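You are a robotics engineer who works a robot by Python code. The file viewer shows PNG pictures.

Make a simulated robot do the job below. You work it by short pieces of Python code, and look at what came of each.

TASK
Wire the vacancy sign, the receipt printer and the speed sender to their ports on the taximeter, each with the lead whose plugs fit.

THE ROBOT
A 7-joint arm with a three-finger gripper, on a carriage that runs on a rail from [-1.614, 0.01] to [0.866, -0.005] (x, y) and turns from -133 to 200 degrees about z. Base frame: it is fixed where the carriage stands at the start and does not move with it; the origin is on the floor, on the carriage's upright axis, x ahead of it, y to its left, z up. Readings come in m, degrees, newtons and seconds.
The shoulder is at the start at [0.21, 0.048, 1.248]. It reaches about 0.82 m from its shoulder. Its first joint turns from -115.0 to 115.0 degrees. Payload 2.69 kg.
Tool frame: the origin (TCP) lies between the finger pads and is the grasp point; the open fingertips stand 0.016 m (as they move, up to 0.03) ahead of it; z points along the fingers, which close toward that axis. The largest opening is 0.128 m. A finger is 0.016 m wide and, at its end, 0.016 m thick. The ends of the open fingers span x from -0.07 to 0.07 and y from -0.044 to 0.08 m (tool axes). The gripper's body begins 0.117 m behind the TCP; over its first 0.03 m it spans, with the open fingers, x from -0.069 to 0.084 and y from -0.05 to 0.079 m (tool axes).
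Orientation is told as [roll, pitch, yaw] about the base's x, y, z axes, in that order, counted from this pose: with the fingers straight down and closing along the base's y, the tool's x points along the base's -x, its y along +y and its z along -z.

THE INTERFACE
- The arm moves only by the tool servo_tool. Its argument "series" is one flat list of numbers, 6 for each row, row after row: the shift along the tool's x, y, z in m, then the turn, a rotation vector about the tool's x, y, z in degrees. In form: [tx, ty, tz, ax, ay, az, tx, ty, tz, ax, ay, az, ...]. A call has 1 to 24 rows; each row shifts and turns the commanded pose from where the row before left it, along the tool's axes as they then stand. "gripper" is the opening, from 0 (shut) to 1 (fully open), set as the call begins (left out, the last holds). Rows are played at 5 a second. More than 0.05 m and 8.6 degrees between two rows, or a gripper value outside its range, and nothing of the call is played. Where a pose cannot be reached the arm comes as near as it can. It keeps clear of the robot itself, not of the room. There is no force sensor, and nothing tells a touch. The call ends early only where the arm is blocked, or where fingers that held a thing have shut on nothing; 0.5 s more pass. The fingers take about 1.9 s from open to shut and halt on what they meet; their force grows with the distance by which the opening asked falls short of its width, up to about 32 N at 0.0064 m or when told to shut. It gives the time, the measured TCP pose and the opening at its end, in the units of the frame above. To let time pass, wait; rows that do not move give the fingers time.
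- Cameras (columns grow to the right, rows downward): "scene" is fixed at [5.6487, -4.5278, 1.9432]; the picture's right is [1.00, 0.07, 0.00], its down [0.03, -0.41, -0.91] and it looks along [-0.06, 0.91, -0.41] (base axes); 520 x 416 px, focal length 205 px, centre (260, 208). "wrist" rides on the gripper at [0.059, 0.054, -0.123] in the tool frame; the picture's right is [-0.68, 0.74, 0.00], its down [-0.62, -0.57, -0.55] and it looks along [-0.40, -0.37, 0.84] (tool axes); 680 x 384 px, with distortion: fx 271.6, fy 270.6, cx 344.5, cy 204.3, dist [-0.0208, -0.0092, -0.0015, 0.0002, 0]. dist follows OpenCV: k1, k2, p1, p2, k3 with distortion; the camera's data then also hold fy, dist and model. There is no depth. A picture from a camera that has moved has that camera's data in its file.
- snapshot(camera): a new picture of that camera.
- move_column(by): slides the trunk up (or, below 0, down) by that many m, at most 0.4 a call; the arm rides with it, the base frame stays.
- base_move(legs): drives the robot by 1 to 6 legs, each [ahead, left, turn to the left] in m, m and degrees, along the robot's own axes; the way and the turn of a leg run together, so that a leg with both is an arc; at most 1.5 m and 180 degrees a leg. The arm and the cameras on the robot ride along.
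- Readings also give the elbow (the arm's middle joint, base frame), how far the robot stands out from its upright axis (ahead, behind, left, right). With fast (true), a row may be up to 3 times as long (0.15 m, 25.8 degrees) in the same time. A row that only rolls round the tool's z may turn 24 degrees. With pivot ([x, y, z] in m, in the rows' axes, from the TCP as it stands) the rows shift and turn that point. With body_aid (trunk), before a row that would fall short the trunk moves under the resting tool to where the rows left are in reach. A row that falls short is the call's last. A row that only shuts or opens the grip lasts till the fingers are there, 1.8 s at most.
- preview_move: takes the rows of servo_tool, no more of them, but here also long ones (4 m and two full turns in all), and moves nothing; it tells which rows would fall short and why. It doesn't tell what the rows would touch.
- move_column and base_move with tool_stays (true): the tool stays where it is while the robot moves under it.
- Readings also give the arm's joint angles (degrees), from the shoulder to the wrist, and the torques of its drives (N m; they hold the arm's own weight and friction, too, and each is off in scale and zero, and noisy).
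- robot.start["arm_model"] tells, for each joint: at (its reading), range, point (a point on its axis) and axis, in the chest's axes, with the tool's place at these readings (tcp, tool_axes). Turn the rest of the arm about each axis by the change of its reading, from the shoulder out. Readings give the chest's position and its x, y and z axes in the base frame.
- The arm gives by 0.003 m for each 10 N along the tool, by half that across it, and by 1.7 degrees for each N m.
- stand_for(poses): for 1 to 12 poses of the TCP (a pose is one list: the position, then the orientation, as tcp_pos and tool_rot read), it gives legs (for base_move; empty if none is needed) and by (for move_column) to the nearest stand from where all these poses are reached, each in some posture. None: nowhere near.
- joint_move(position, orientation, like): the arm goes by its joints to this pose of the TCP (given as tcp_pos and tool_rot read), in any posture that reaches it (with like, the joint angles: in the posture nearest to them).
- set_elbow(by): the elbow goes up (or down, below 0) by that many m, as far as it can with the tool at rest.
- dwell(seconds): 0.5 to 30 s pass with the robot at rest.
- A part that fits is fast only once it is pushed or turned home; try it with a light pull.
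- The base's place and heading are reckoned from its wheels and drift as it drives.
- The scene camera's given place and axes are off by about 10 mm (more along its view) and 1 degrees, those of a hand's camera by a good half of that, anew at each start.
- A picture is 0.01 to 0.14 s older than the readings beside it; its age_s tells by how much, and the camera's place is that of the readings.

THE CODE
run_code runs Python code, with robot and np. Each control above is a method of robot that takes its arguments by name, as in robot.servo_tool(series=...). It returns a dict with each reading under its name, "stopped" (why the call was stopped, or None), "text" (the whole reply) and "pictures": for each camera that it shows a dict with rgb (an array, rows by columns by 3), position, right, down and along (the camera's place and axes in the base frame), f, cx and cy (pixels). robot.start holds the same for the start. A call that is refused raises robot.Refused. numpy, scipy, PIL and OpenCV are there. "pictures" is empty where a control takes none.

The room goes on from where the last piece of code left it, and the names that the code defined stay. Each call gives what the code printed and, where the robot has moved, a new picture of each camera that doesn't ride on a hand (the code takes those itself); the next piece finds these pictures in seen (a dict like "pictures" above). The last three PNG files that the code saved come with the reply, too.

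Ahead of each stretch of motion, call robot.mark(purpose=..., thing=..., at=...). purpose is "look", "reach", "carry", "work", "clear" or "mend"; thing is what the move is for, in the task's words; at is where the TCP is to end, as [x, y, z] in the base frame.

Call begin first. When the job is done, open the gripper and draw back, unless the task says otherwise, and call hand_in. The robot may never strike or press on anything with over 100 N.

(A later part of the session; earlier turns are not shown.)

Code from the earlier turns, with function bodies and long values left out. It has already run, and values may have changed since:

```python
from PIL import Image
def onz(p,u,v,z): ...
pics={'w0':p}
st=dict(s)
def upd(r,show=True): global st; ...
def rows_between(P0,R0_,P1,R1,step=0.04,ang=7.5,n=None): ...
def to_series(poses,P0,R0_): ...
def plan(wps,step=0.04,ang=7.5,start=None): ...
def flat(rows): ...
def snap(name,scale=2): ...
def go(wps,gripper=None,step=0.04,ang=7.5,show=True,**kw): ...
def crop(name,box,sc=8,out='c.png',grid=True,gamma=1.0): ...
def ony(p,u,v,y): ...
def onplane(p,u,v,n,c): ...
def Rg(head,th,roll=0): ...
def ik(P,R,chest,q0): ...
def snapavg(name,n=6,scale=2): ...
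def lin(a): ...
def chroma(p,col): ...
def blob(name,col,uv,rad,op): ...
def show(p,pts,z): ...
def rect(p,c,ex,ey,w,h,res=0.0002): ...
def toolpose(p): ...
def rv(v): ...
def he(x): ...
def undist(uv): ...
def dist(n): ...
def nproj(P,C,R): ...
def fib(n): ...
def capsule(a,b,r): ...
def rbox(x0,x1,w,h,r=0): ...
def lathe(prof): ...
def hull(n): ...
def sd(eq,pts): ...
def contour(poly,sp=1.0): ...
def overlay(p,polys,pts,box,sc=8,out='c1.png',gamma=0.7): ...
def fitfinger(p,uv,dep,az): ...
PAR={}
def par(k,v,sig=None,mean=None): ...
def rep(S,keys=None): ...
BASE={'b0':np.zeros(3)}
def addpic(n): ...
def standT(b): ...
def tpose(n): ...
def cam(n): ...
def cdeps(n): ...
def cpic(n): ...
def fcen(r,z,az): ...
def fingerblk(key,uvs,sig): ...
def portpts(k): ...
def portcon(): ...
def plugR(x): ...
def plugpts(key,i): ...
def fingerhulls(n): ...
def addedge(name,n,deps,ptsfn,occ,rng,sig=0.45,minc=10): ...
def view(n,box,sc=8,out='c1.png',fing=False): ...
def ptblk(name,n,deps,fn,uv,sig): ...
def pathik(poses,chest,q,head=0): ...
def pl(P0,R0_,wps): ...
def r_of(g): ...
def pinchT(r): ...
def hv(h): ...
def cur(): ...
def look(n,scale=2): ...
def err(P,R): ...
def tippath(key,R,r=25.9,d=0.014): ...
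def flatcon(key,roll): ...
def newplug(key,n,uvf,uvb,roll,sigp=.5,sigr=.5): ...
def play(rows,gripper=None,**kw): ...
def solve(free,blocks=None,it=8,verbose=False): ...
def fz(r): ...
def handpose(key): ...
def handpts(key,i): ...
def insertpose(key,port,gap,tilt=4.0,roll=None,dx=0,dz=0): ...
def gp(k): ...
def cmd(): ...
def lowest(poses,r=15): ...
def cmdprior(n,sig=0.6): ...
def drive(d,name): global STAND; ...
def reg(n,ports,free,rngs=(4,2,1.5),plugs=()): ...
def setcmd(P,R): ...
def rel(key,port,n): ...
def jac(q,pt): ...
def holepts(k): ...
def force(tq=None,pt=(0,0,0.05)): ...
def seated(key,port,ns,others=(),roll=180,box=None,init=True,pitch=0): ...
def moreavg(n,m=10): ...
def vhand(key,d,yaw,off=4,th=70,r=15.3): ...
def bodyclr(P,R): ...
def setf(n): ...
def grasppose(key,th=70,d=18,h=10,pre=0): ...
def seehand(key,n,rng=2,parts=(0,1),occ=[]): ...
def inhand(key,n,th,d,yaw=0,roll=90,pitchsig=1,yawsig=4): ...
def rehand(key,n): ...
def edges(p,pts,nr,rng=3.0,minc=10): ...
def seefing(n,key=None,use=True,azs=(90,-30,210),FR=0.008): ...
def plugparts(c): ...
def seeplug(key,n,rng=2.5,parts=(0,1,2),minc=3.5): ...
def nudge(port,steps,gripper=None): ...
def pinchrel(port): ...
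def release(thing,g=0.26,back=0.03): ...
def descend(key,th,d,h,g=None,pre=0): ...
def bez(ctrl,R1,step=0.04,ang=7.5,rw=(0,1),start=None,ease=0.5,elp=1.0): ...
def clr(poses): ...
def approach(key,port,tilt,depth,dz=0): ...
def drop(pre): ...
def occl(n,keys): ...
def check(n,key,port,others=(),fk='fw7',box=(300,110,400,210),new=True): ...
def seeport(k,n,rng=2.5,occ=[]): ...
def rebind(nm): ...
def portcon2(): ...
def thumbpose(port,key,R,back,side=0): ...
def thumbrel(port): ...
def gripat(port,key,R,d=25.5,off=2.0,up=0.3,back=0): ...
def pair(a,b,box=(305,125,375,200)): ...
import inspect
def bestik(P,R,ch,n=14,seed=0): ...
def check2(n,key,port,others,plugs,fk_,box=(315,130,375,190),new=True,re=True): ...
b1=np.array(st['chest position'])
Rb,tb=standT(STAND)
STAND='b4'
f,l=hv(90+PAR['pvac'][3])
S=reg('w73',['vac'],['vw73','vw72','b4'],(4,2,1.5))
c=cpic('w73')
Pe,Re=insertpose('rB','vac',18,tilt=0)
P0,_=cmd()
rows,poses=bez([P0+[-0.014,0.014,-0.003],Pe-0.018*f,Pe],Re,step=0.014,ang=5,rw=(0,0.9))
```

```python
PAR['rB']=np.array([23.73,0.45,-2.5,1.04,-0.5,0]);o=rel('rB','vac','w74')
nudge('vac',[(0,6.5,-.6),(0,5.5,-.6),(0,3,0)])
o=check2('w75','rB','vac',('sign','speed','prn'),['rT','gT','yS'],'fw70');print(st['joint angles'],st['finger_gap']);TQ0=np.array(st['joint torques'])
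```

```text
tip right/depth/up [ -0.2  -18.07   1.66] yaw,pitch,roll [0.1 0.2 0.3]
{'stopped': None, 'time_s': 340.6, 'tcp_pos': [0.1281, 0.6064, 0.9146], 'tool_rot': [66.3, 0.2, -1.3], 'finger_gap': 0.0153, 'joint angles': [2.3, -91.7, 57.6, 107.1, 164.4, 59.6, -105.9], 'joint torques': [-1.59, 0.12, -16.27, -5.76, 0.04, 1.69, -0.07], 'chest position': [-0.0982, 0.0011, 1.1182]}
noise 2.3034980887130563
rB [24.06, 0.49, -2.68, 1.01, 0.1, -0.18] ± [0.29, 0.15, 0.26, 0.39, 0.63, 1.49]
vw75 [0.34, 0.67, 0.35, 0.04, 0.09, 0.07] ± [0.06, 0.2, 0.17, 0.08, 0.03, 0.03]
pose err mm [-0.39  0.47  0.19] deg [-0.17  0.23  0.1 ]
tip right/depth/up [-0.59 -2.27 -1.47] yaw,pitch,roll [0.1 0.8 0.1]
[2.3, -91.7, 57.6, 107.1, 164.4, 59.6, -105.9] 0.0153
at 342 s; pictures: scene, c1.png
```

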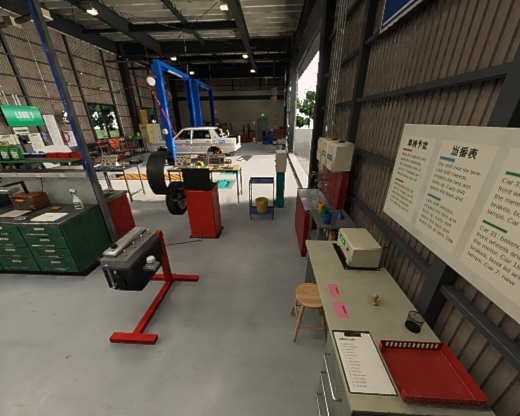

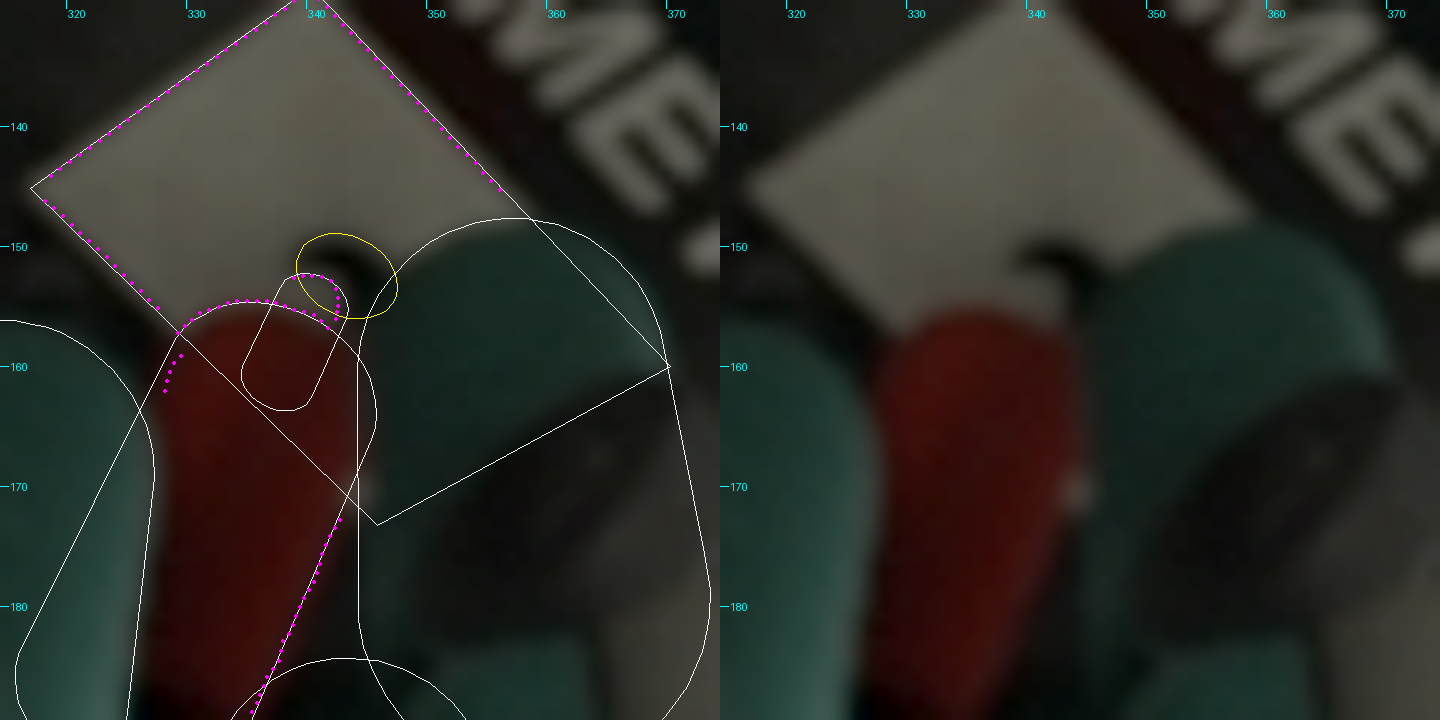

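```python
nudge('vac',[(0.5,0.7,1.4),(0,0.9,0)])
o=check2('w76','rB','vac',('sign','speed','prn'),['rT','gT','yS'],'fw70');print(st['joint angles'],st['finger_gap']);force();RB=PAR['rB'].copy()
```

```text
{'stopped': None, 'time_s': 344.3, 'tcp_pos': [0.1282, 0.6073, 0.9161], 'tool_rot': [66.4, 0.2, -1.3], 'finger_gap': 0.0153, 'joint angles': [2.1, -91.6, 57.2, 107.1, 164.5, 59.1, -105.7], 'joint torques': [-1.75, 0.45, -16.31, -6.15, -0.06, 1.58, -0.07], 'chest position': [-0.0982, 0.001, 1.1182]}
noise 2.1023976560811297
rB [24.3, 0.37, -3.07, 0.86, 1.44, -0.3] ± [0.34, 0.16, 0.29, 0.45, 0.69, 1.49]
vw76 [0.58, 1.04, 0.38, 0.04, 0.01, -0.02] ± [0.06, 0.2, 0.17, 0.08, 0.03, 0.03]
pose err mm [-0.65  0.33  1.02] deg [-0.12  0.22  0.1 ]
tip right/depth/up [-0.21 -0.56  0.23] yaw,pitch,roll [-0.1  2.1 -0. ]
[2.1, -91.6, 57.2, 107.1, 164.5, 59.1, -105.7] 0.0153
force by hand [ 0.3  2.2 -1.2] [1.6]
at 345 s; pictures: scene, c1.png
```

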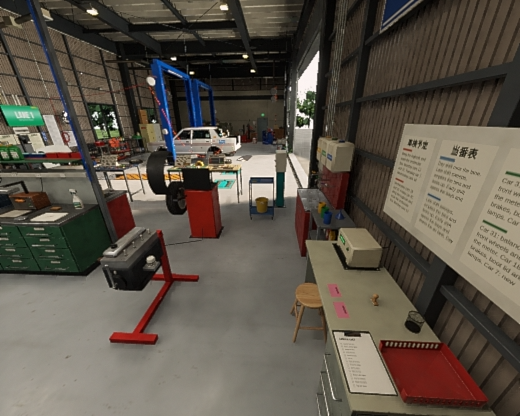

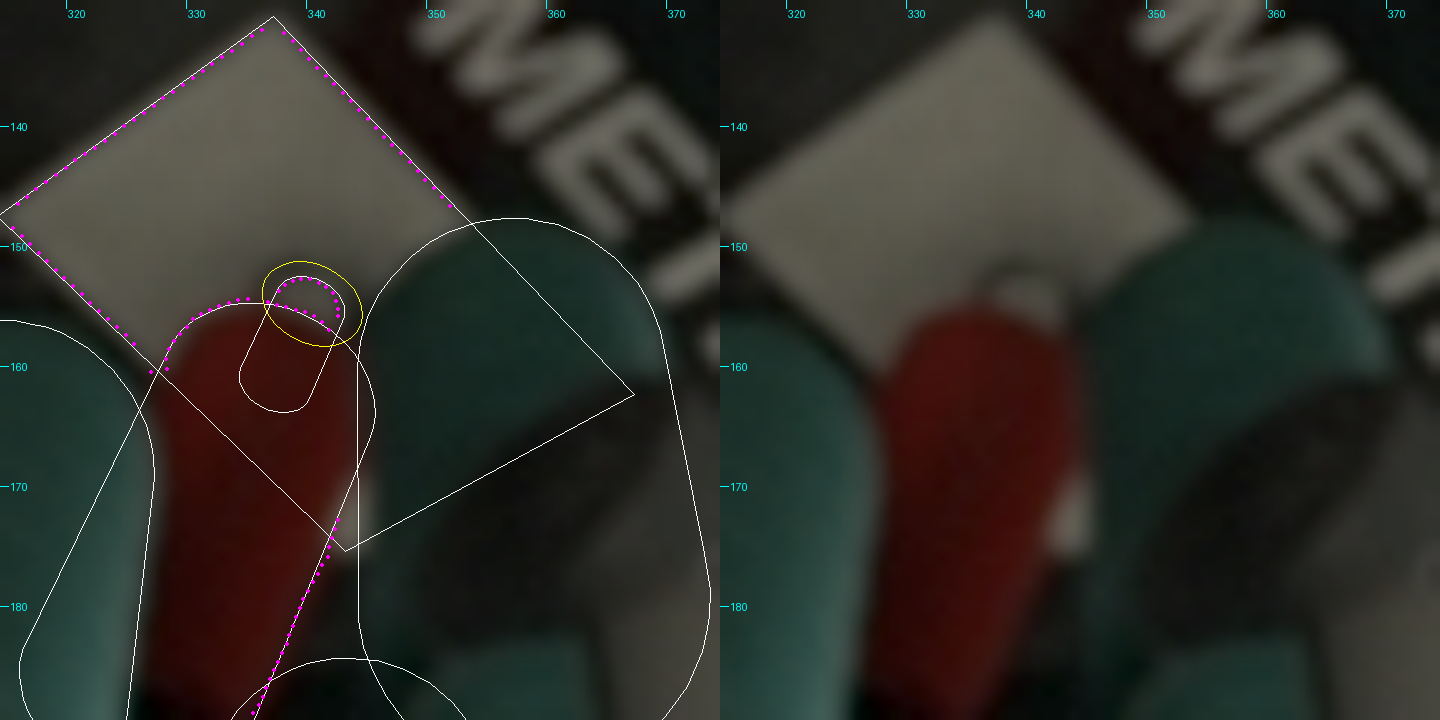

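```python
TQ0=(TQ0+np.array(st['joint torques']))/2
robot.mark(purpose='work',thing='red lead, second plug, into the vacancy sign port',at=[float(a) for a in insertpose('rB','vac',-7.6,tilt=0)[0]])
nudge('vac',[(0.1,1.4,0),(0,2.6,0),(0,3,0)])
o=check2('w77','rB','vac',('sign','speed','prn'),['rT','gT','yS'],'fw70',box=(305,130,365,190),re=False);print(st['joint angles'],st['finger_gap']);force();pinchrel('vac')
```

```text
{'stopped': None, 'time_s': 346.5, 'tcp_pos': [0.1295, 0.6118, 0.9159], 'tool_rot': [66.3, 0.2, -1.3], 'finger_gap': 0.0153, 'joint angles': [-3.6, -85.8, 56.3, 110.3, 163.6, 61.7, -106.5], 'joint torques': [-2.34, 0.64, -15.69, -7.71, -0.01, 1.92, -0.05], 'chest position': [-0.099, -0.001, 1.1167]}
noise 4.277856424459524
vw77 [-0.38, 0.67, -0.61, -0.0, -0.03, -0.07] ± [0.06, 0.2, 0.17, 0.08, 0.03, 0.03]
pose err mm [-0.5  -2.15  0.56] deg [-0.23  0.12  0.04]
tip right/depth/up [ 0.14  3.92 -0.34] yaw,pitch,roll [-0.1  2.3 -0.1]
[-3.6, -85.8, 56.3, 110.3, 163.6, 61.7, -106.5] 0.0153
force by hand [ 0.7  7.7 -2.8] [1.8]
pinch right/depth/up [  0.09 -27.96   3.38] body -17.7
at 348 s; pictures: scene, c1.png
```

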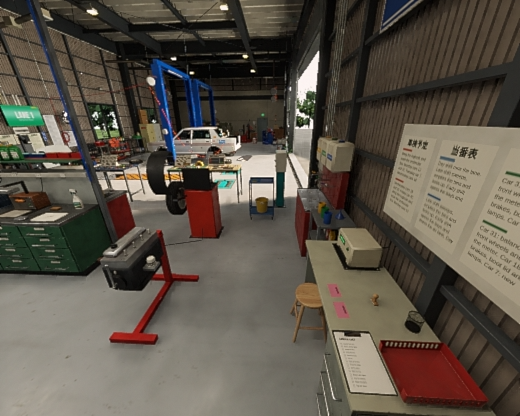

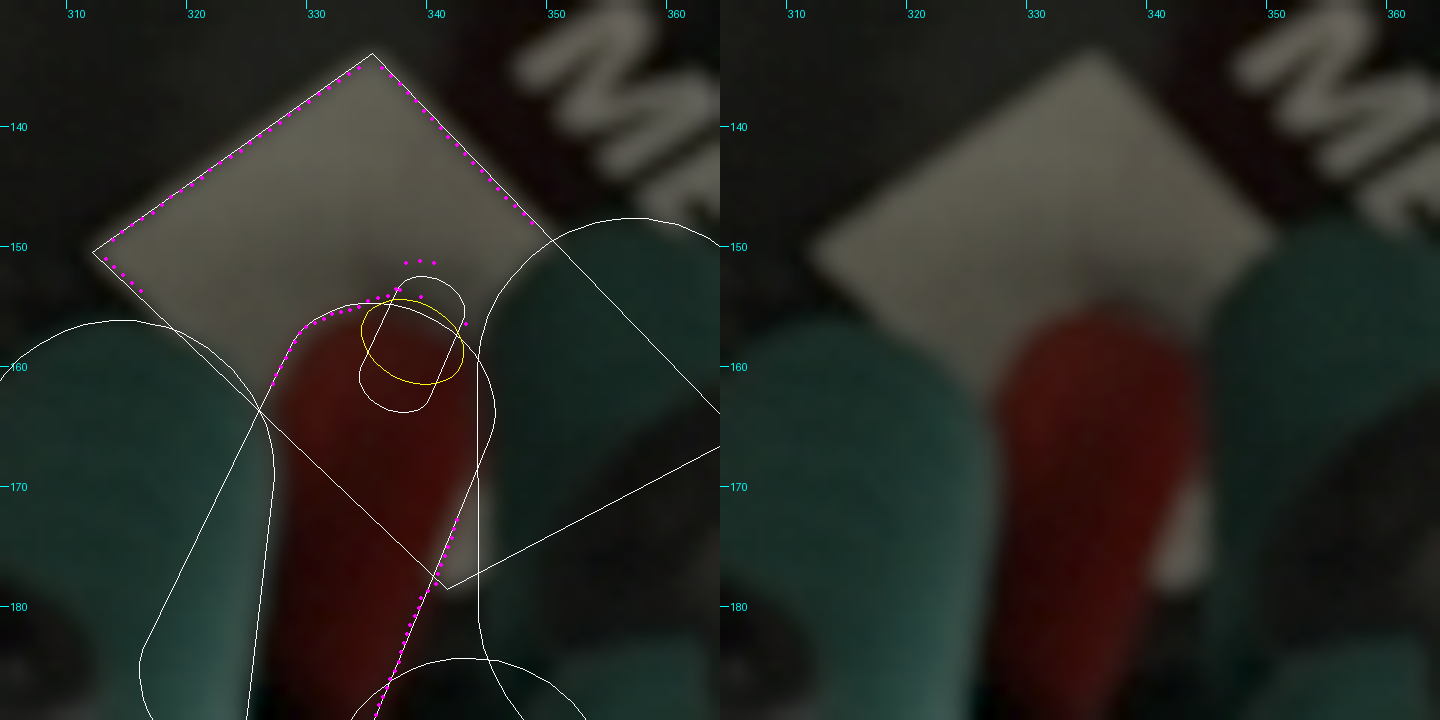

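```python
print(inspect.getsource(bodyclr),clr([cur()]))
nudge('vac',[(0,3,0),(0,3,0.1),(0,3,0.1),(0,3,0.2),(0,3,0.3),(0,2,0.3)])
o=check2('w78','rB','vac',('sign','speed','prn'),['rT','gT','yS'],'fw70',box=(305,135,365,195),re=False);print(st['joint angles'],st['finger_gap']);force();pinchrel('vac')
```

```text
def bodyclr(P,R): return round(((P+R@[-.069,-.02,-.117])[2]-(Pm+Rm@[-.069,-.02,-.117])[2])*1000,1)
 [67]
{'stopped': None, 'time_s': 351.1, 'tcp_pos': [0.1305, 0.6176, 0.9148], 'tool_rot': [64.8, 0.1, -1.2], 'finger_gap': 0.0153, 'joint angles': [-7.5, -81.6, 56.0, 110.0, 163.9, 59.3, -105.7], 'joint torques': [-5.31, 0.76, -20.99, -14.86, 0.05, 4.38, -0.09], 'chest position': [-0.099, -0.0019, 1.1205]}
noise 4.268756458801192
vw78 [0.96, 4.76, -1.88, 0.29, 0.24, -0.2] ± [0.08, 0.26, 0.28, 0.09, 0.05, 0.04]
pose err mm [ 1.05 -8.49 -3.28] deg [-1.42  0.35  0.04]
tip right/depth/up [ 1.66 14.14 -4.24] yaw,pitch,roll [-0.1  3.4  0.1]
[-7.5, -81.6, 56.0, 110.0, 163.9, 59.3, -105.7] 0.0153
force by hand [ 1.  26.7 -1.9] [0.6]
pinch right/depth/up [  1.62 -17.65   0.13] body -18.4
at 352 s; pictures: scene, c1.png
```

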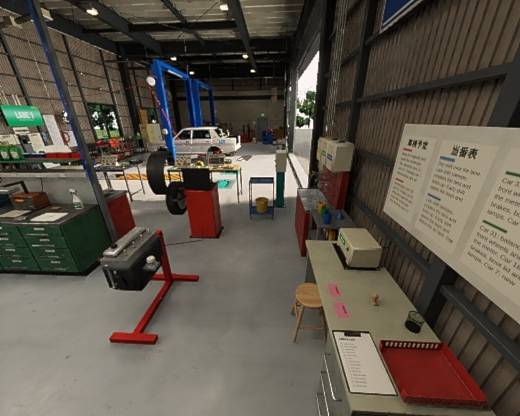

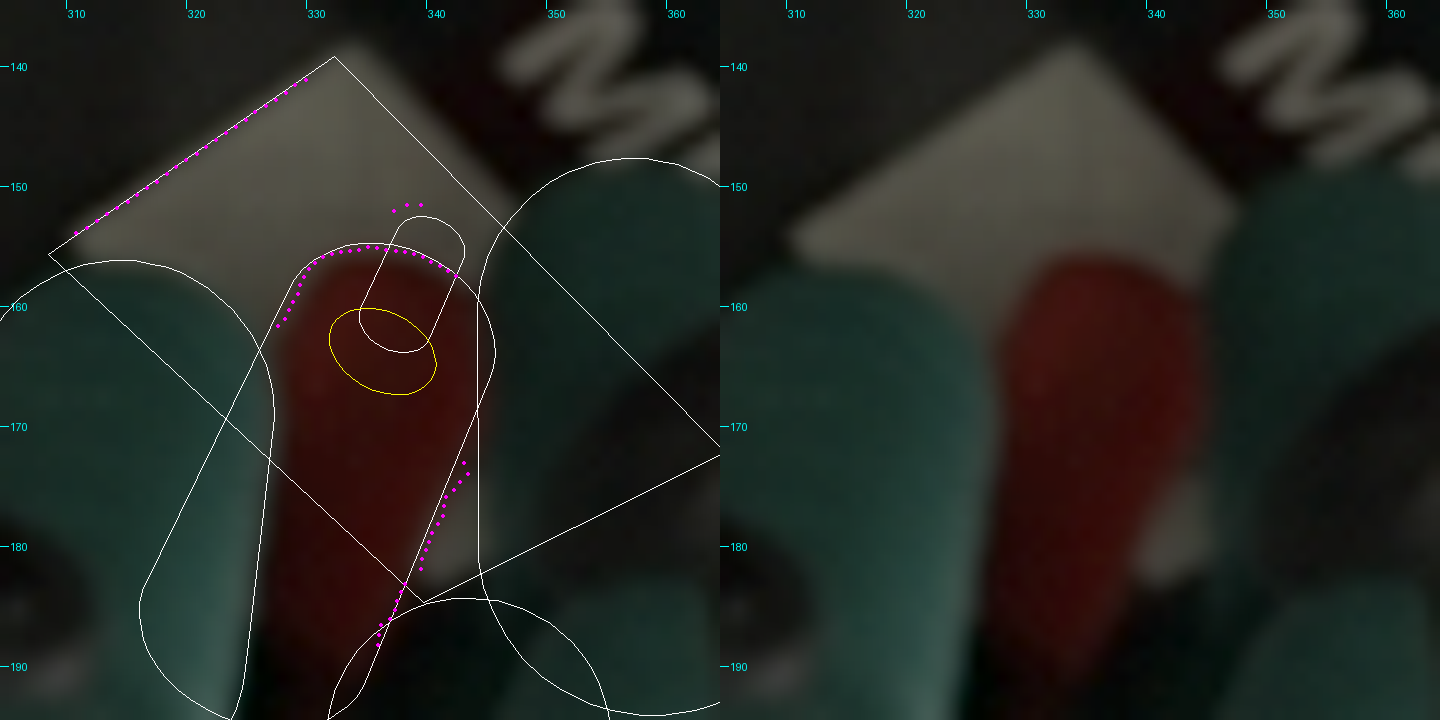

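```python
drop('pvac|w78') if False else None
nudge('vac',[(0,-4.5,-.4),(0,-5,-.5),(0,-4,-.3),(0,-2.2,0)])
o=check2('w79','rB','vac',('sign','speed','prn'),['rT','gT','yS'],'fw70',box=(305,135,365,195),re=False);print(st['joint angles'],st['finger_gap']);force();pinchrel('vac')
```

```text
{'stopped': None, 'time_s': 355.0, 'tcp_pos': [0.1299, 0.6173, 0.9148], 'tool_rot': [66.3, 0.2, -1.5], 'finger_gap': 0.0153, 'joint angles': [-6.2, -83.1, 56.8, 110.6, 163.3, 62.9, -106.9], 'joint torques': [-0.5, -0.95, -15.66, -5.03, -0.32, 1.6, -0.06], 'chest position': [-0.0982, 0.0008, 1.1202]}
noise 1.598926567950056
vw79 [-0.85, 0.62, -0.03, 0.05, 0.08, 0.1] ± [0.07, 0.2, 0.17, 0.08, 0.03, 0.03]
pose err mm [-0.31  2.26 -0.15] deg [-0.08  0.26  0.08]
tip right/depth/up [ 0.22  9.69 -1.11] yaw,pitch,roll [-0.1  2.1  0. ]
[-6.2, -83.1, 56.8, 110.6, 163.3, 62.9, -106.9] 0.0153
force by hand [-1.3 -8.4  3.6] [10.2]
pinch right/depth/up [  0.2  -22.19   2.52] body -19.1
at 356 s; pictures: scene, c1.png
```

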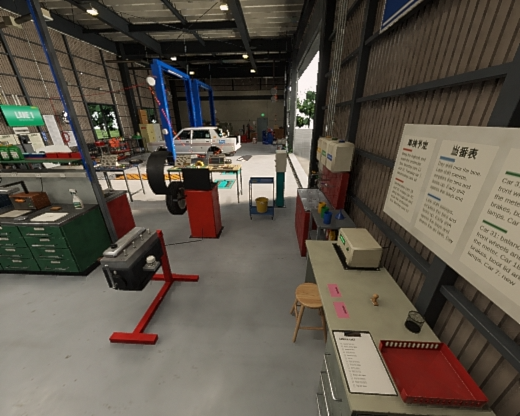

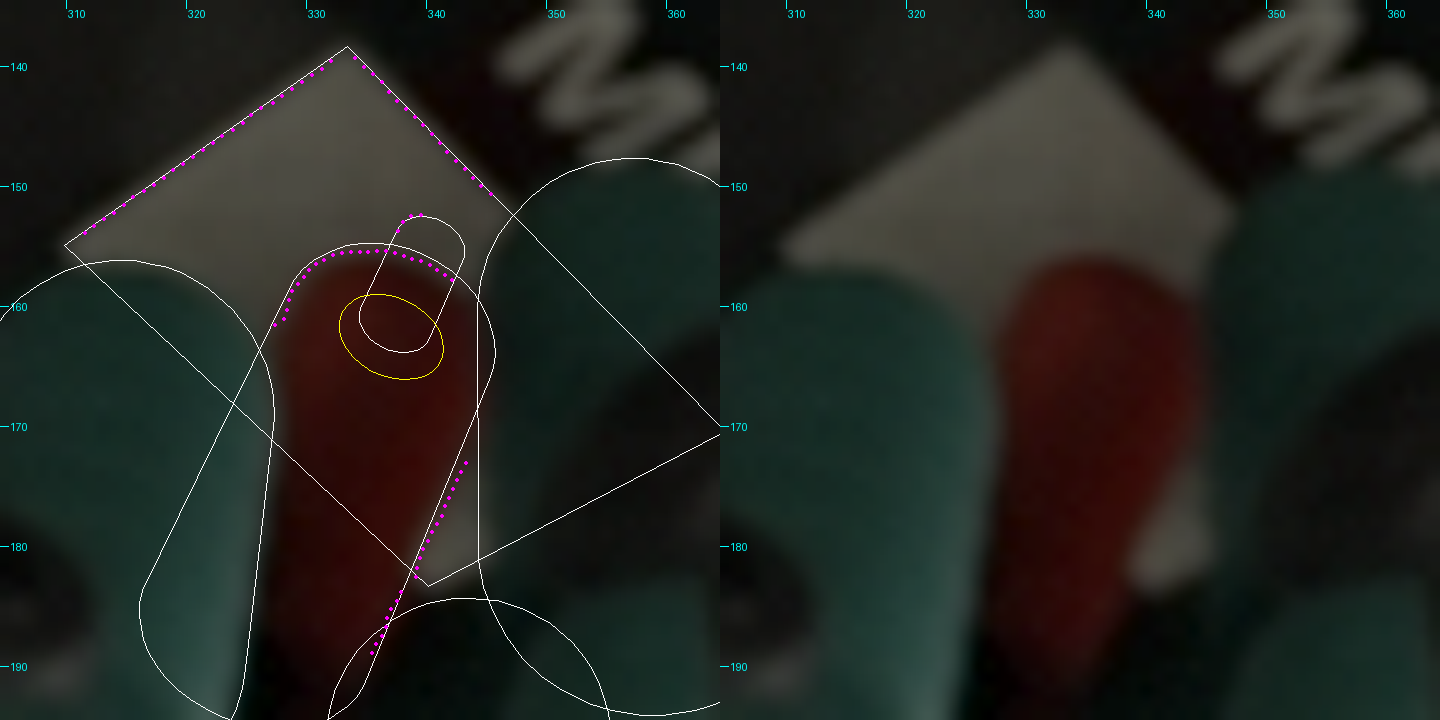

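```python
release('red lead, second plug',g=0.24,back=0.035);look('w80',2);setf('w80');cmdprior('w80')
seated('rS','vac',['w80'],(),roll=0)
print([(n,round(p['gap'],3)) for n,p in pics.items() if 'gap' in p and p['gap']>0.04])
```

```text
{'stopped': None, 'time_s': 357.8, 'tcp_pos': [0.1305, 0.582, 0.9304], 'tool_rot': [66.3, 0.2, -1.4], 'finger_gap': 0.0305, 'joint angles': [-1.6, -87.7, 52.4, 118.1, 162.1, 66.7, -108.1], 'joint torques': [-0.65, 0.92, -14.95, -5.22, 0.04, 1.72, -0.1], 'chest position': [-0.0986, 0.0005, 1.1202]}
noise 2.383549991596463
rS shoulder gap -1.29 ± 0.37 right 0.04 up -0.03 yaw,pitch,roll [ 1.  -0.5  1. ]
[('w0', 0.128), ('w1', 0.128), ('w2', 0.128), ('w3', 0.044)]
at 358 s; pictures: scene, w80.png, c1.png
```

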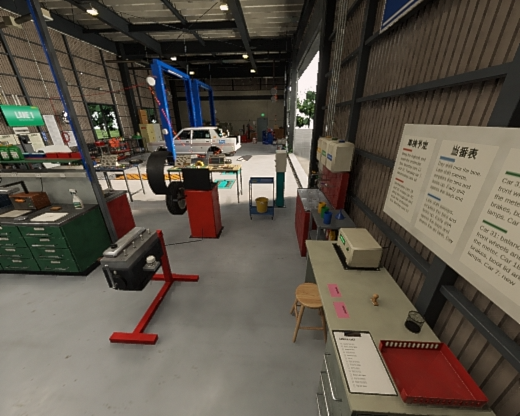

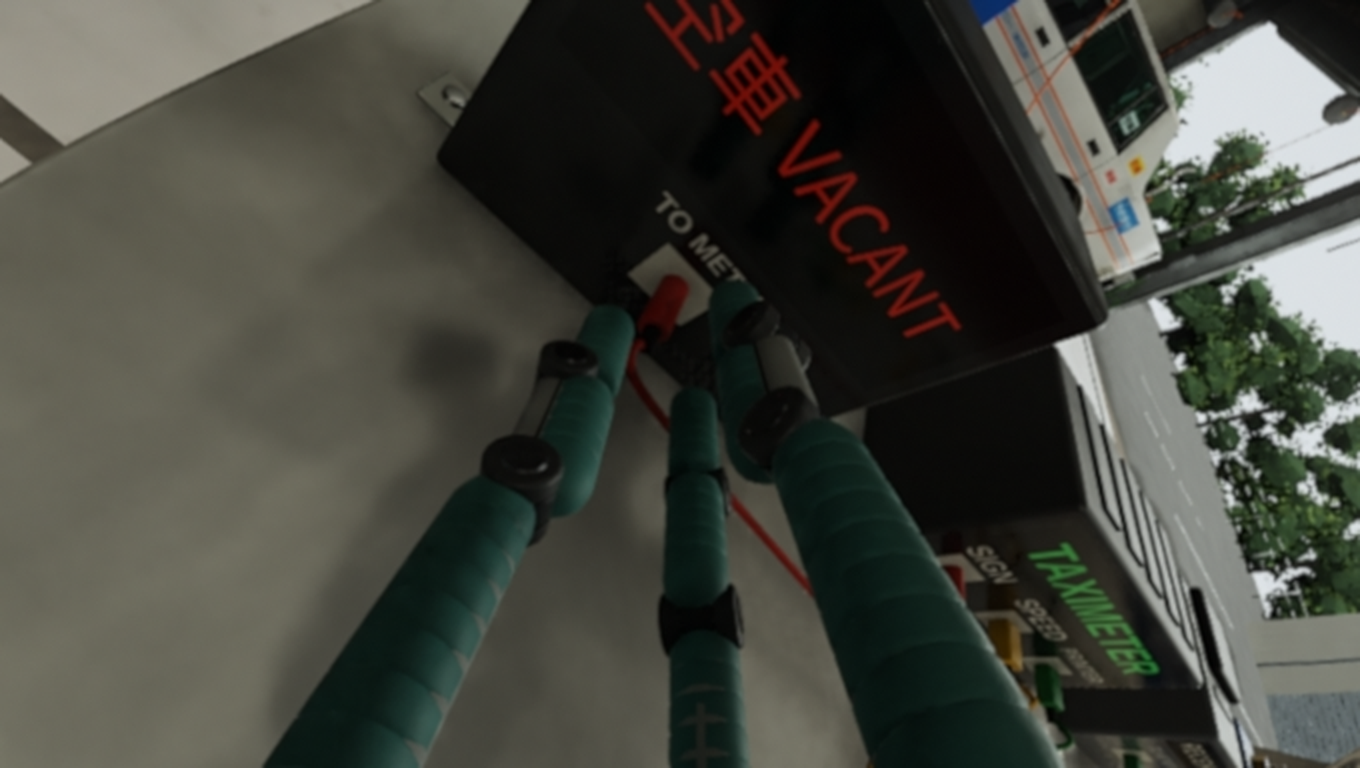

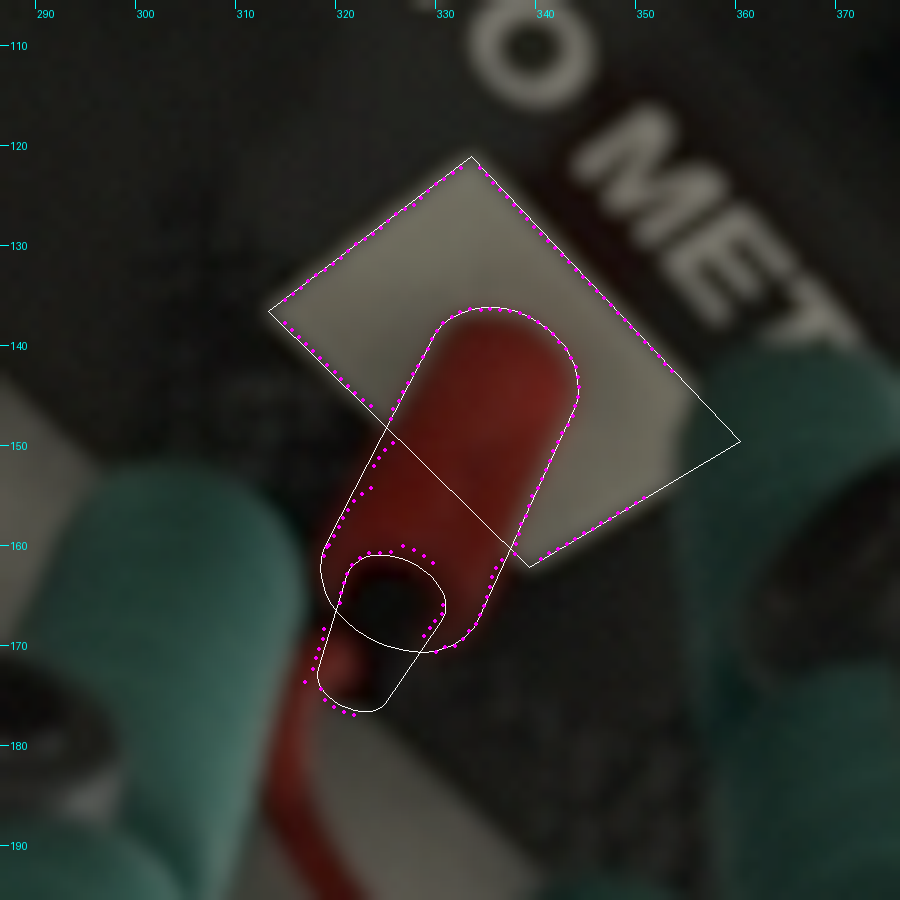

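```python
from PIL import ImageDraw
t,Rc=he(PAR['he']);ims=[]
cands=[((.25,.47,1.05),90,50),((.30,.47,1.05),80,45),((.33,.47,1.04),70,50),((.25,.45,1.06),70,40)]
for P_,h_,th_ in cands:
    P_=np.array(P_);R_=Rg(h_,th_);im=Image.fromarray(pics['w1']['rgb'].clip(0,255).astype(np.uint8));d=ImageDraw.Draw(im)
    pts={k:PAR['p'+k][:3]/1000-[0,.015,0] for k in ('vac','sign','speed','prn','rec','spd')};pts['hook']=np.array([.5,.53,.855])
    for k,X in pts.items():
        u,v=dist(nproj(X,P_+R_@t,R_@Rc))[0];d.ellipse([u-5,v-5,u+5,v+5],fill='magenta');d.text((u+6,v-5),k,fill='white')
    ims.append(im);P0,_=cmd();rows,poses=bez([P0+[0,-.05,.05],P_],R_,step=.035);print(len(rows),robot.preview_move(series=flat(rows))['text'])
W=Image.new('RGB',(1360,768))
for i,im in enumerate(ims): W.paste(im,(680*(i%2),384*(i//2)))
W.save('c1.png')
```

```text
9 every row is in reach
10 every row is in reach
11 every row is in reach
9 would fall short: row 4, 5 (row 4: joint 4, 5 at its end (1 is at the shoulder); short by 0.016 m and 3.0 degrees; another posture of the arm reaches the last pose; with body_aid the robot looks for a place from which the rows are in reach)
at 358 s; pictures: scene, c1.png
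```

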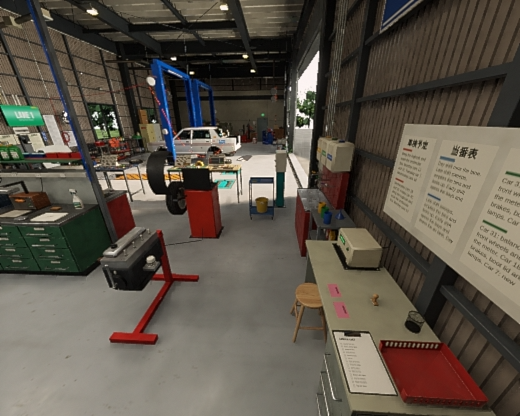

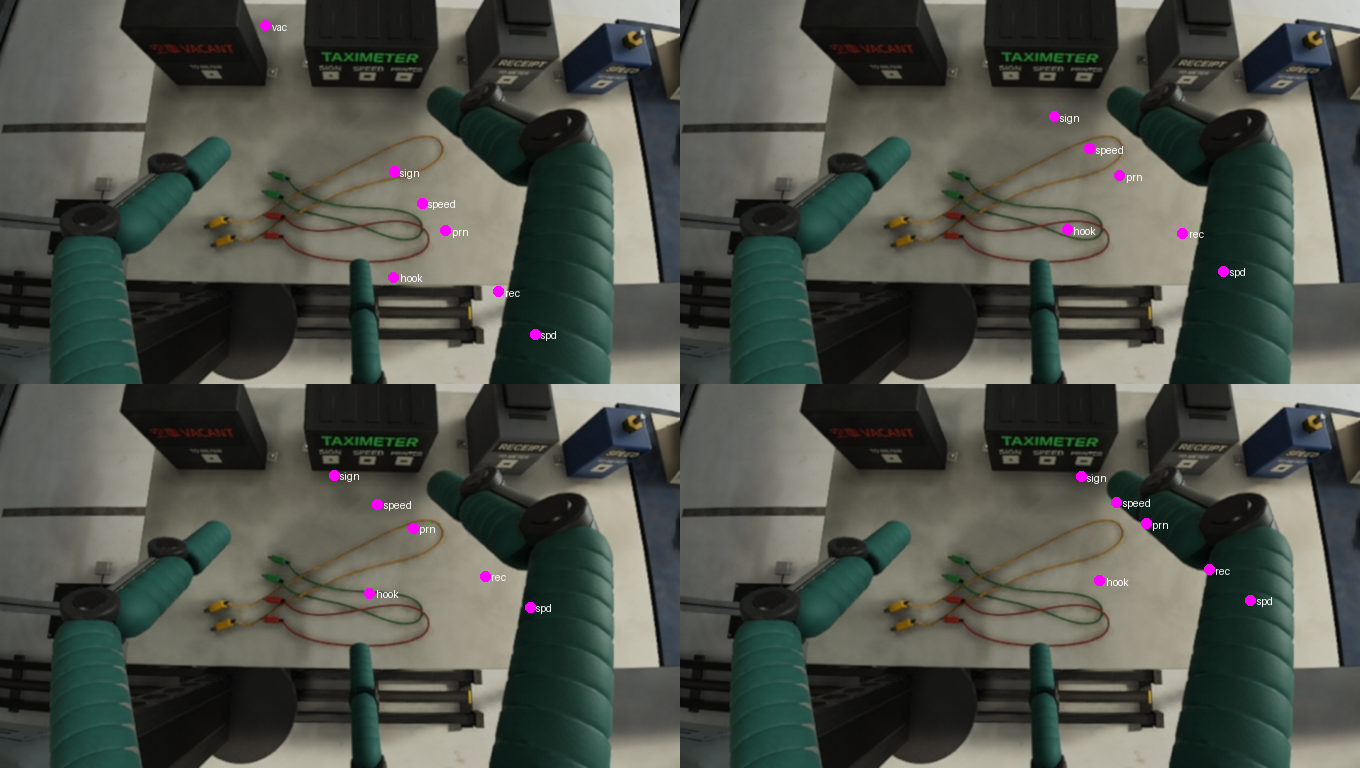

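```python
P0,_=cmd();res=[]
X=np.array([PAR['p'+k][:3]/1000-[0,.01,0] for k in ('vac','sign','speed','prn','rec','spd')])
for x in (.2,.25,.3,.35):
 for y in (.4,.44,.48):
  for z in (1.04,1.08,1.12):
   for h_ in (76,82,88):
    for th_ in (56,61,66):
     P_=np.array([x,y,z]);R_=Rg(h_,th_);uv=dist(nproj(X,P_+R_@t,R_@Rc))
     m=min(uv[0,1],384-uv[5,1],530-(uv[5,1]-190)*.2-uv[5,0])
     if m>20: res.append((round(float(np.linalg.norm(P_-P0)),3),x,y,z,h_,th_,np.round(uv[[0,5]]).tolist()))
res.sort()
for r_ in res[:14]:
    rows,poses=bez([P0+[0.0,-.05,.05],r_[1:4]],Rg(r_[4],r_[5]),step=.035);print(r_,robot.preview_move(series=flat(rows))['text'][:60])
```

```text
(0.217, 0.2, 0.44, 1.08, 76, 66, [[226.0, 80.0], [494.0, 271.0]]) would fall short: row 5, 6, 7 (row 5: joint 4, 5 at its end 
(0.217, 0.25, 0.48, 1.08, 76, 66, [[171.0, 73.0], [488.0, 280.0]]) every row is in reach
(0.226, 0.2, 0.48, 1.12, 76, 61, [[215.0, 105.0], [492.0, 279.0]]) would fall short: row 5, 6, 7 (row 5: joint 4, 5 at its end 
(0.226, 0.2, 0.48, 1.12, 76, 66, [[203.0, 118.0], [482.0, 286.0]]) would fall short: row 5, 6, 7 (row 5: joint 4, 5 at its end 
(0.238, 0.25, 0.44, 1.08, 76, 66, [[186.0, 53.0], [487.0, 266.0]]) every row is in reach
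(0.245, 0.2, 0.4, 1.08, 76, 66, [[236.0, 62.0], [492.0, 258.0]]) would fall short: row 6, 7 (row 6: joint 4, 5 at its end (1 
(0.246, 0.25, 0.48, 1.12, 76, 61, [[176.0, 80.0], [484.0, 274.0]]) would fall short: row 6 (row 6: joint 4, 5 at its end (1 is 
(0.246, 0.25, 0.48, 1.12, 76, 66, [[163.0, 93.0], [474.0, 281.0]]) every row is in reach
(0.246, 0.25, 0.48, 1.12, 82, 61, [[195.0, 83.0], [487.0, 302.0]]) every row is in reach
(0.246, 0.25, 0.48, 1.12, 82, 66, [[182.0, 96.0], [479.0, 309.0]]) every row is in reach
(0.247, 0.2, 0.44, 1.12, 76, 61, [[227.0, 84.0], [491.0, 266.0]]) would fall short: row 5, 6, 7, 8 (row 5: joint 4, 5 at its e
(0.247, 0.2, 0.44, 1.12, 76, 66, [[215.0, 97.0], [480.0, 272.0]]) would fall short: row 5, 6, 7, 9 (row 5: joint 4, 5 at its e
(0.247, 0.2, 0.44, 1.12, 82, 66, [[231.0, 104.0], [486.0, 301.0]]) every row is in reach
(0.248, 0.3, 0.48, 1.08, 76, 61, [[135.0, 28.0], [491.0, 268.0]]) every row is in reach
at 358 s; pictures: scene
```

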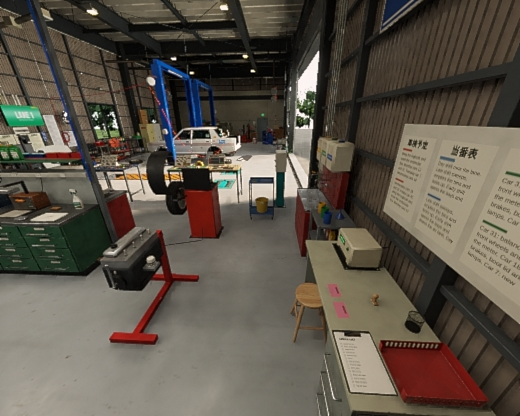

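```python
P0,_=cmd();Pf=[0.28,0.47,1.08];rows,poses=bez([P0+[0.005,-.05,.06],Pf],Rg(78,66),step=.035,ease=0.3)
pv=robot.preview_move(series=flat(rows));print(pv['text'])
if 'every row is in reach' in pv['text']:
    robot.mark(purpose='clear',thing='red lead, second plug',at=Pf)
    play(rows,gripper=1.0);look('w81',2)
```

```text
every row is in reach
{'stopped': None, 'time_s': 360.4, 'tcp_pos': [0.2786, 0.47, 1.0797], 'tool_rot': [66.0, 0.2, -11.7], 'finger_gap': 0.128, 'joint angles': [3.0, -67.9, 16.3, 136.0, 147.9, 45.8, -91.6], 'joint torques': [-1.34, 0.07, -10.08, -6.41, 0.4, 1.83, -0.14], 'chest position': [-0.0992, 0.0, 1.119]}
noise 0.769943957174227
at 360 s; pictures: scene, w81.png
```

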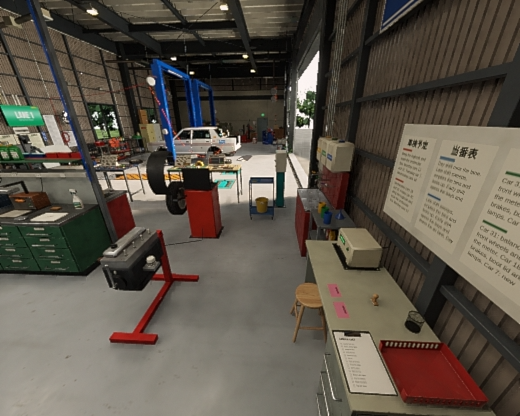

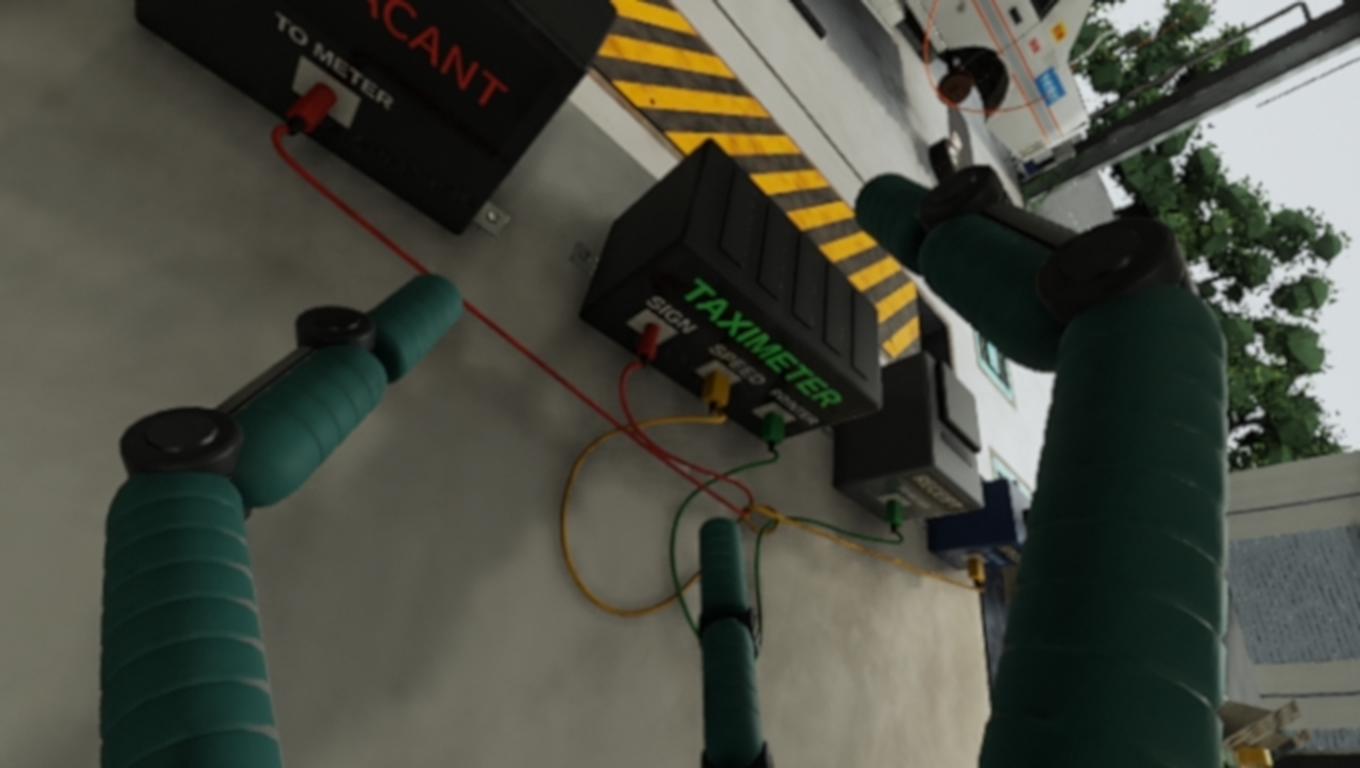

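```python
moreavg('w81',10);setf('w81');cmdprior('w81')
keys=['rS','rT','yT','gT','gS','yS'];print({k:np.round(PAR[k],1) for k in keys})
for rng in (3,1.5):
    for k in ('vac','sign','speed','prn','rec'): seeport(k,'w81',rng,occl('w81',keys))
    S=solve(['vw81'])
rep(S)
W=Image.new('RGB',(6*300,600));C,R_=cam('w81')
for i,(k,pn) in enumerate(sorted([(k,min(('vac','sign','speed','prn','rec','spd'),key=lambda p:abs(PAR['p'+p][0]-PAR[k][0]))) for k in keys],key=lambda a:PAR[a[0]][0])):
    c_=dist(nproj(PAR[k][:3]/1000-[0,.012,0],C,R_))[0].astype(int);hw,sc=(25,6) if i==0 else (15,10);box=(c_[0]-hw,c_[1]-hw,c_[0]+hw,c_[1]+hw)
    a=crop('w81',box,sc,None,False,.7);b=a.copy();d=ImageDraw.Draw(b)
    for pts in (plugpts(k,0),plugpts(k,2),portpts(pn)):
        uv=dist(hull(nproj(pts,C,R_))[0]);uv=np.vstack([uv,uv[:1]]);d.line([tuple((p_-box[:2]+.5)*sc) for p_ in uv],fill='white')
    W.paste(a,(300*i,0));W.paste(b,(300*i,300))
W.save('c1.png');crop('w81',(300,190,510,320),7,'c2.png',gamma=.8)
```

```text
{'rS': array([ 1.31e+02,  6.60e+02,  8.95e+02,  9.06e+01, -5.00e-01,  1.00e+00]), 'rT': array([ 3.759e+02,  6.583e+02,  8.951e+02,  9.070e+01, -7.000e-01,
       -0.000e+00]), 'yT': array([949.8, 652.5, 894.8,  90.5,  -1.6, 176.9]), 'gT': array([525.6, 656.4, 894.5,  91.6,   1.7, 178.2]), 'gS': array([7.405e+02, 6.540e+02, 8.950e+02, 8.880e+01, 3.000e-01, 1.774e+02]), 'yS': array([ 4.506e+02,  6.569e+02,  8.949e+02,  8.900e+01, -3.000e-01,
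        1.777e+02])}
vw81 [0.05, 0.73, 0.17, 0.03, 0.04, -0.02] ± [0.26, 0.24, 0.24, 0.06, 0.04, 0.03]
at 360 s; pictures: c1.png, c2.png
```

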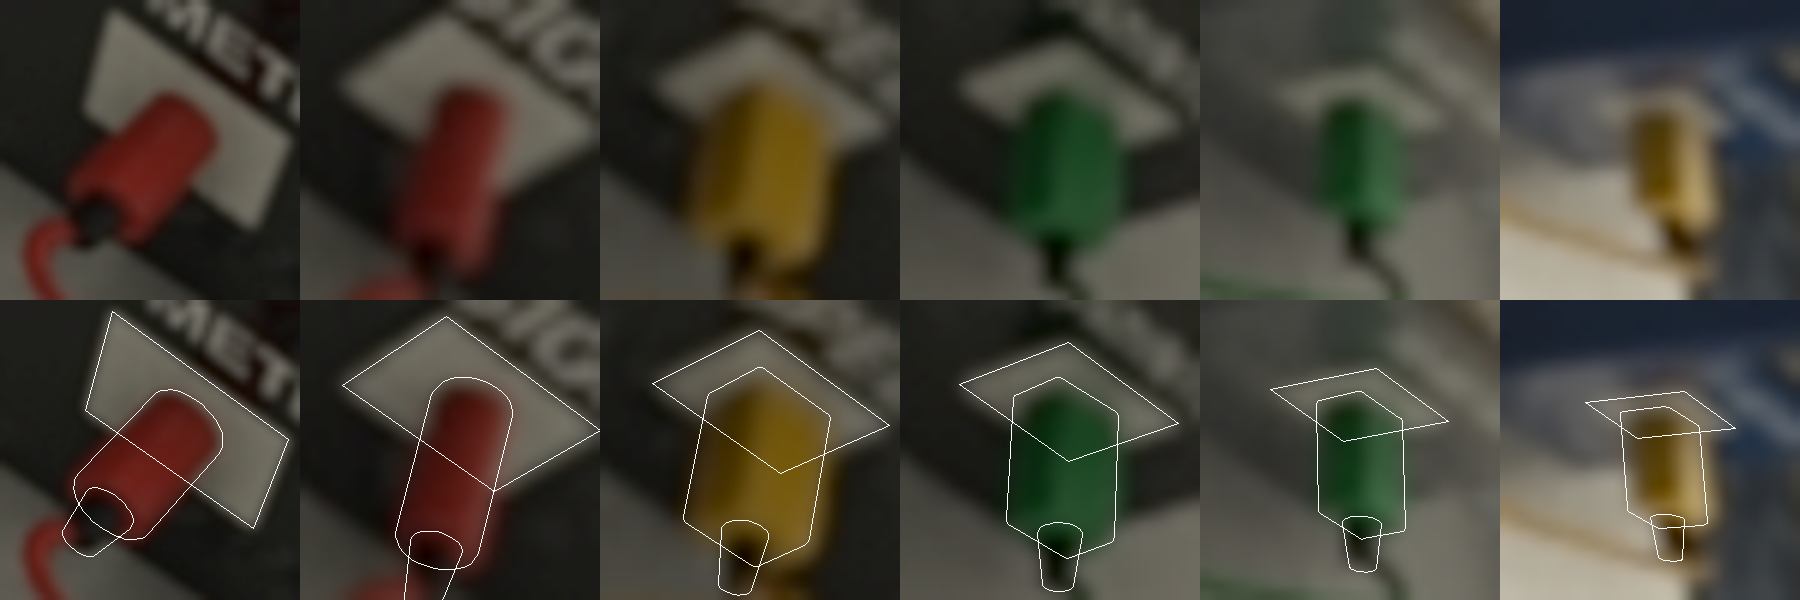

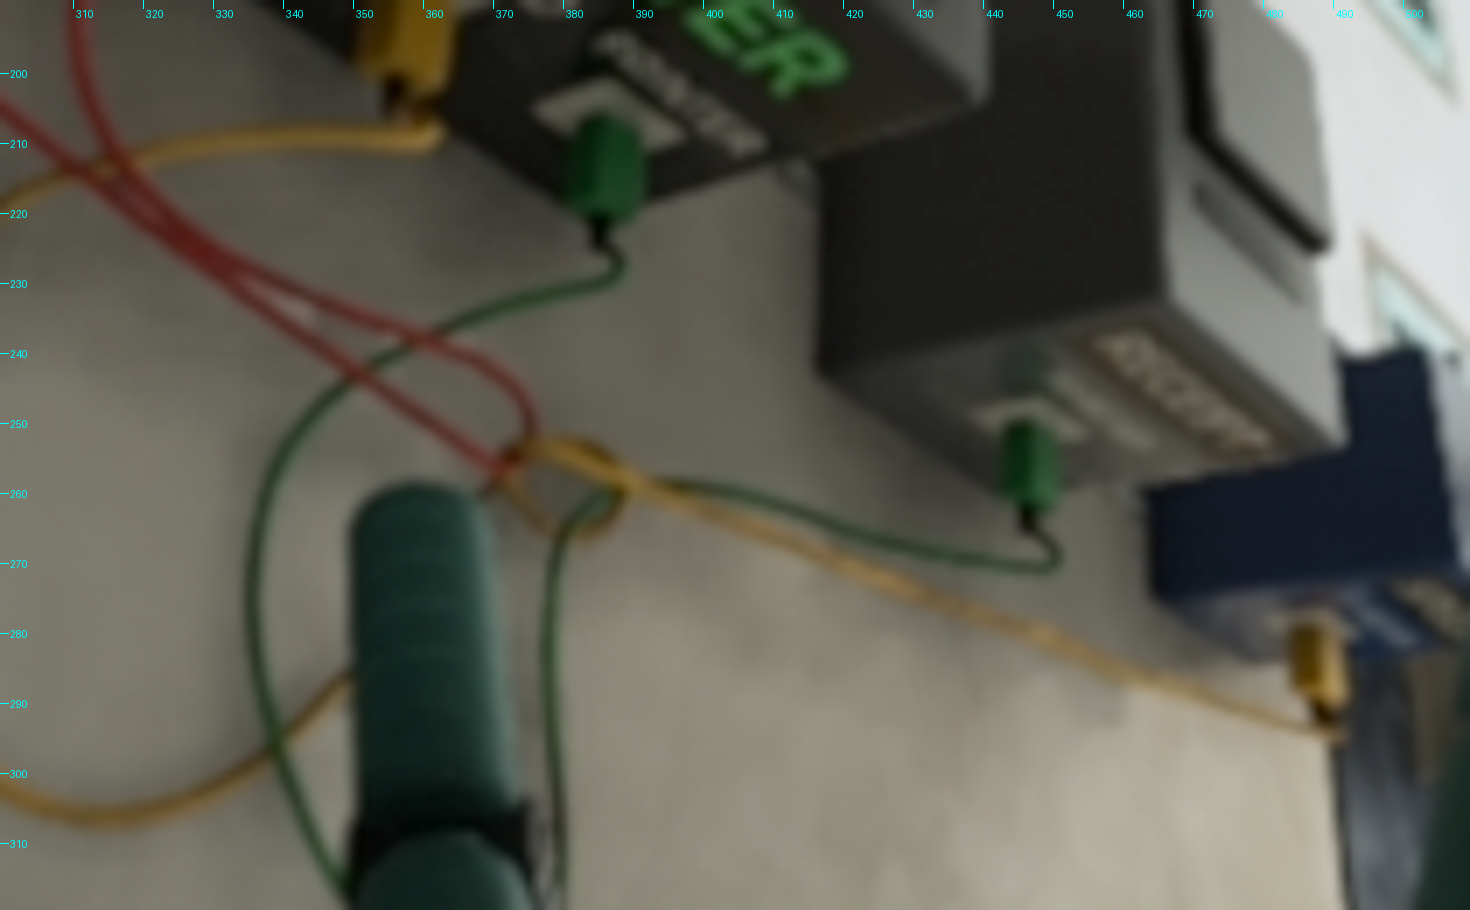

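```python
upd(robot.dwell(seconds=4));look('w82',0);moreavg('w82',10)
a=pics['w81']['rgb'].astype(float);b=pics['w82']['rgb'].astype(float);b*=a.mean()/b.mean()
import cv2
for k in keys:
    c_=dist(nproj(PAR[k][:3]/1000-[0,.014,0],C,R_))[0].astype(int);s_=np.s_[c_[1]-10:c_[1]+11,c_[0]-8:c_[0]+9]
    gy,gx=np.gradient((a+b)/2,axis=(0,1));A_=np.c_[gx[s_].ravel(),gy[s_].ravel(),a[s_].ravel()]
    print(k,'shift px',np.round(np.linalg.lstsq(A_,(a-b)[s_].ravel(),rcond=None)[0][:2],2))
Image.fromarray(np.vstack([b,128+(a-b)*4]).clip(0,255).astype(np.uint8)).resize((1020,1152)).save('c1.png')
```

```text
{'stopped': None, 'time_s': 364.4, 'tcp_pos': [0.2788, 0.4698, 1.0798], 'tool_rot': [65.8, 0.3, -11.9], 'finger_gap': 0.128, 'joint angles': [3.0, -67.9, 16.4, 136.0, 147.9, 45.8, -91.7], 'joint torques': [-0.77, 0.58, -10.14, -6.47, 0.32, 1.69, -0.12], 'chest position': [-0.0991, -0.0002, 1.119]}
noise 1.9210606044208602
rS shift px [-0.4  -0.01]
rT shift px [-0.22 -0.02]
yT shift px [-0.29 -0.27]
gT shift px [-0.29 -0.08]
gS shift px [-0.24 -0.14]
yS shift px [-0.24 -0.09]
at 364 s; pictures: scene, c1.png
```

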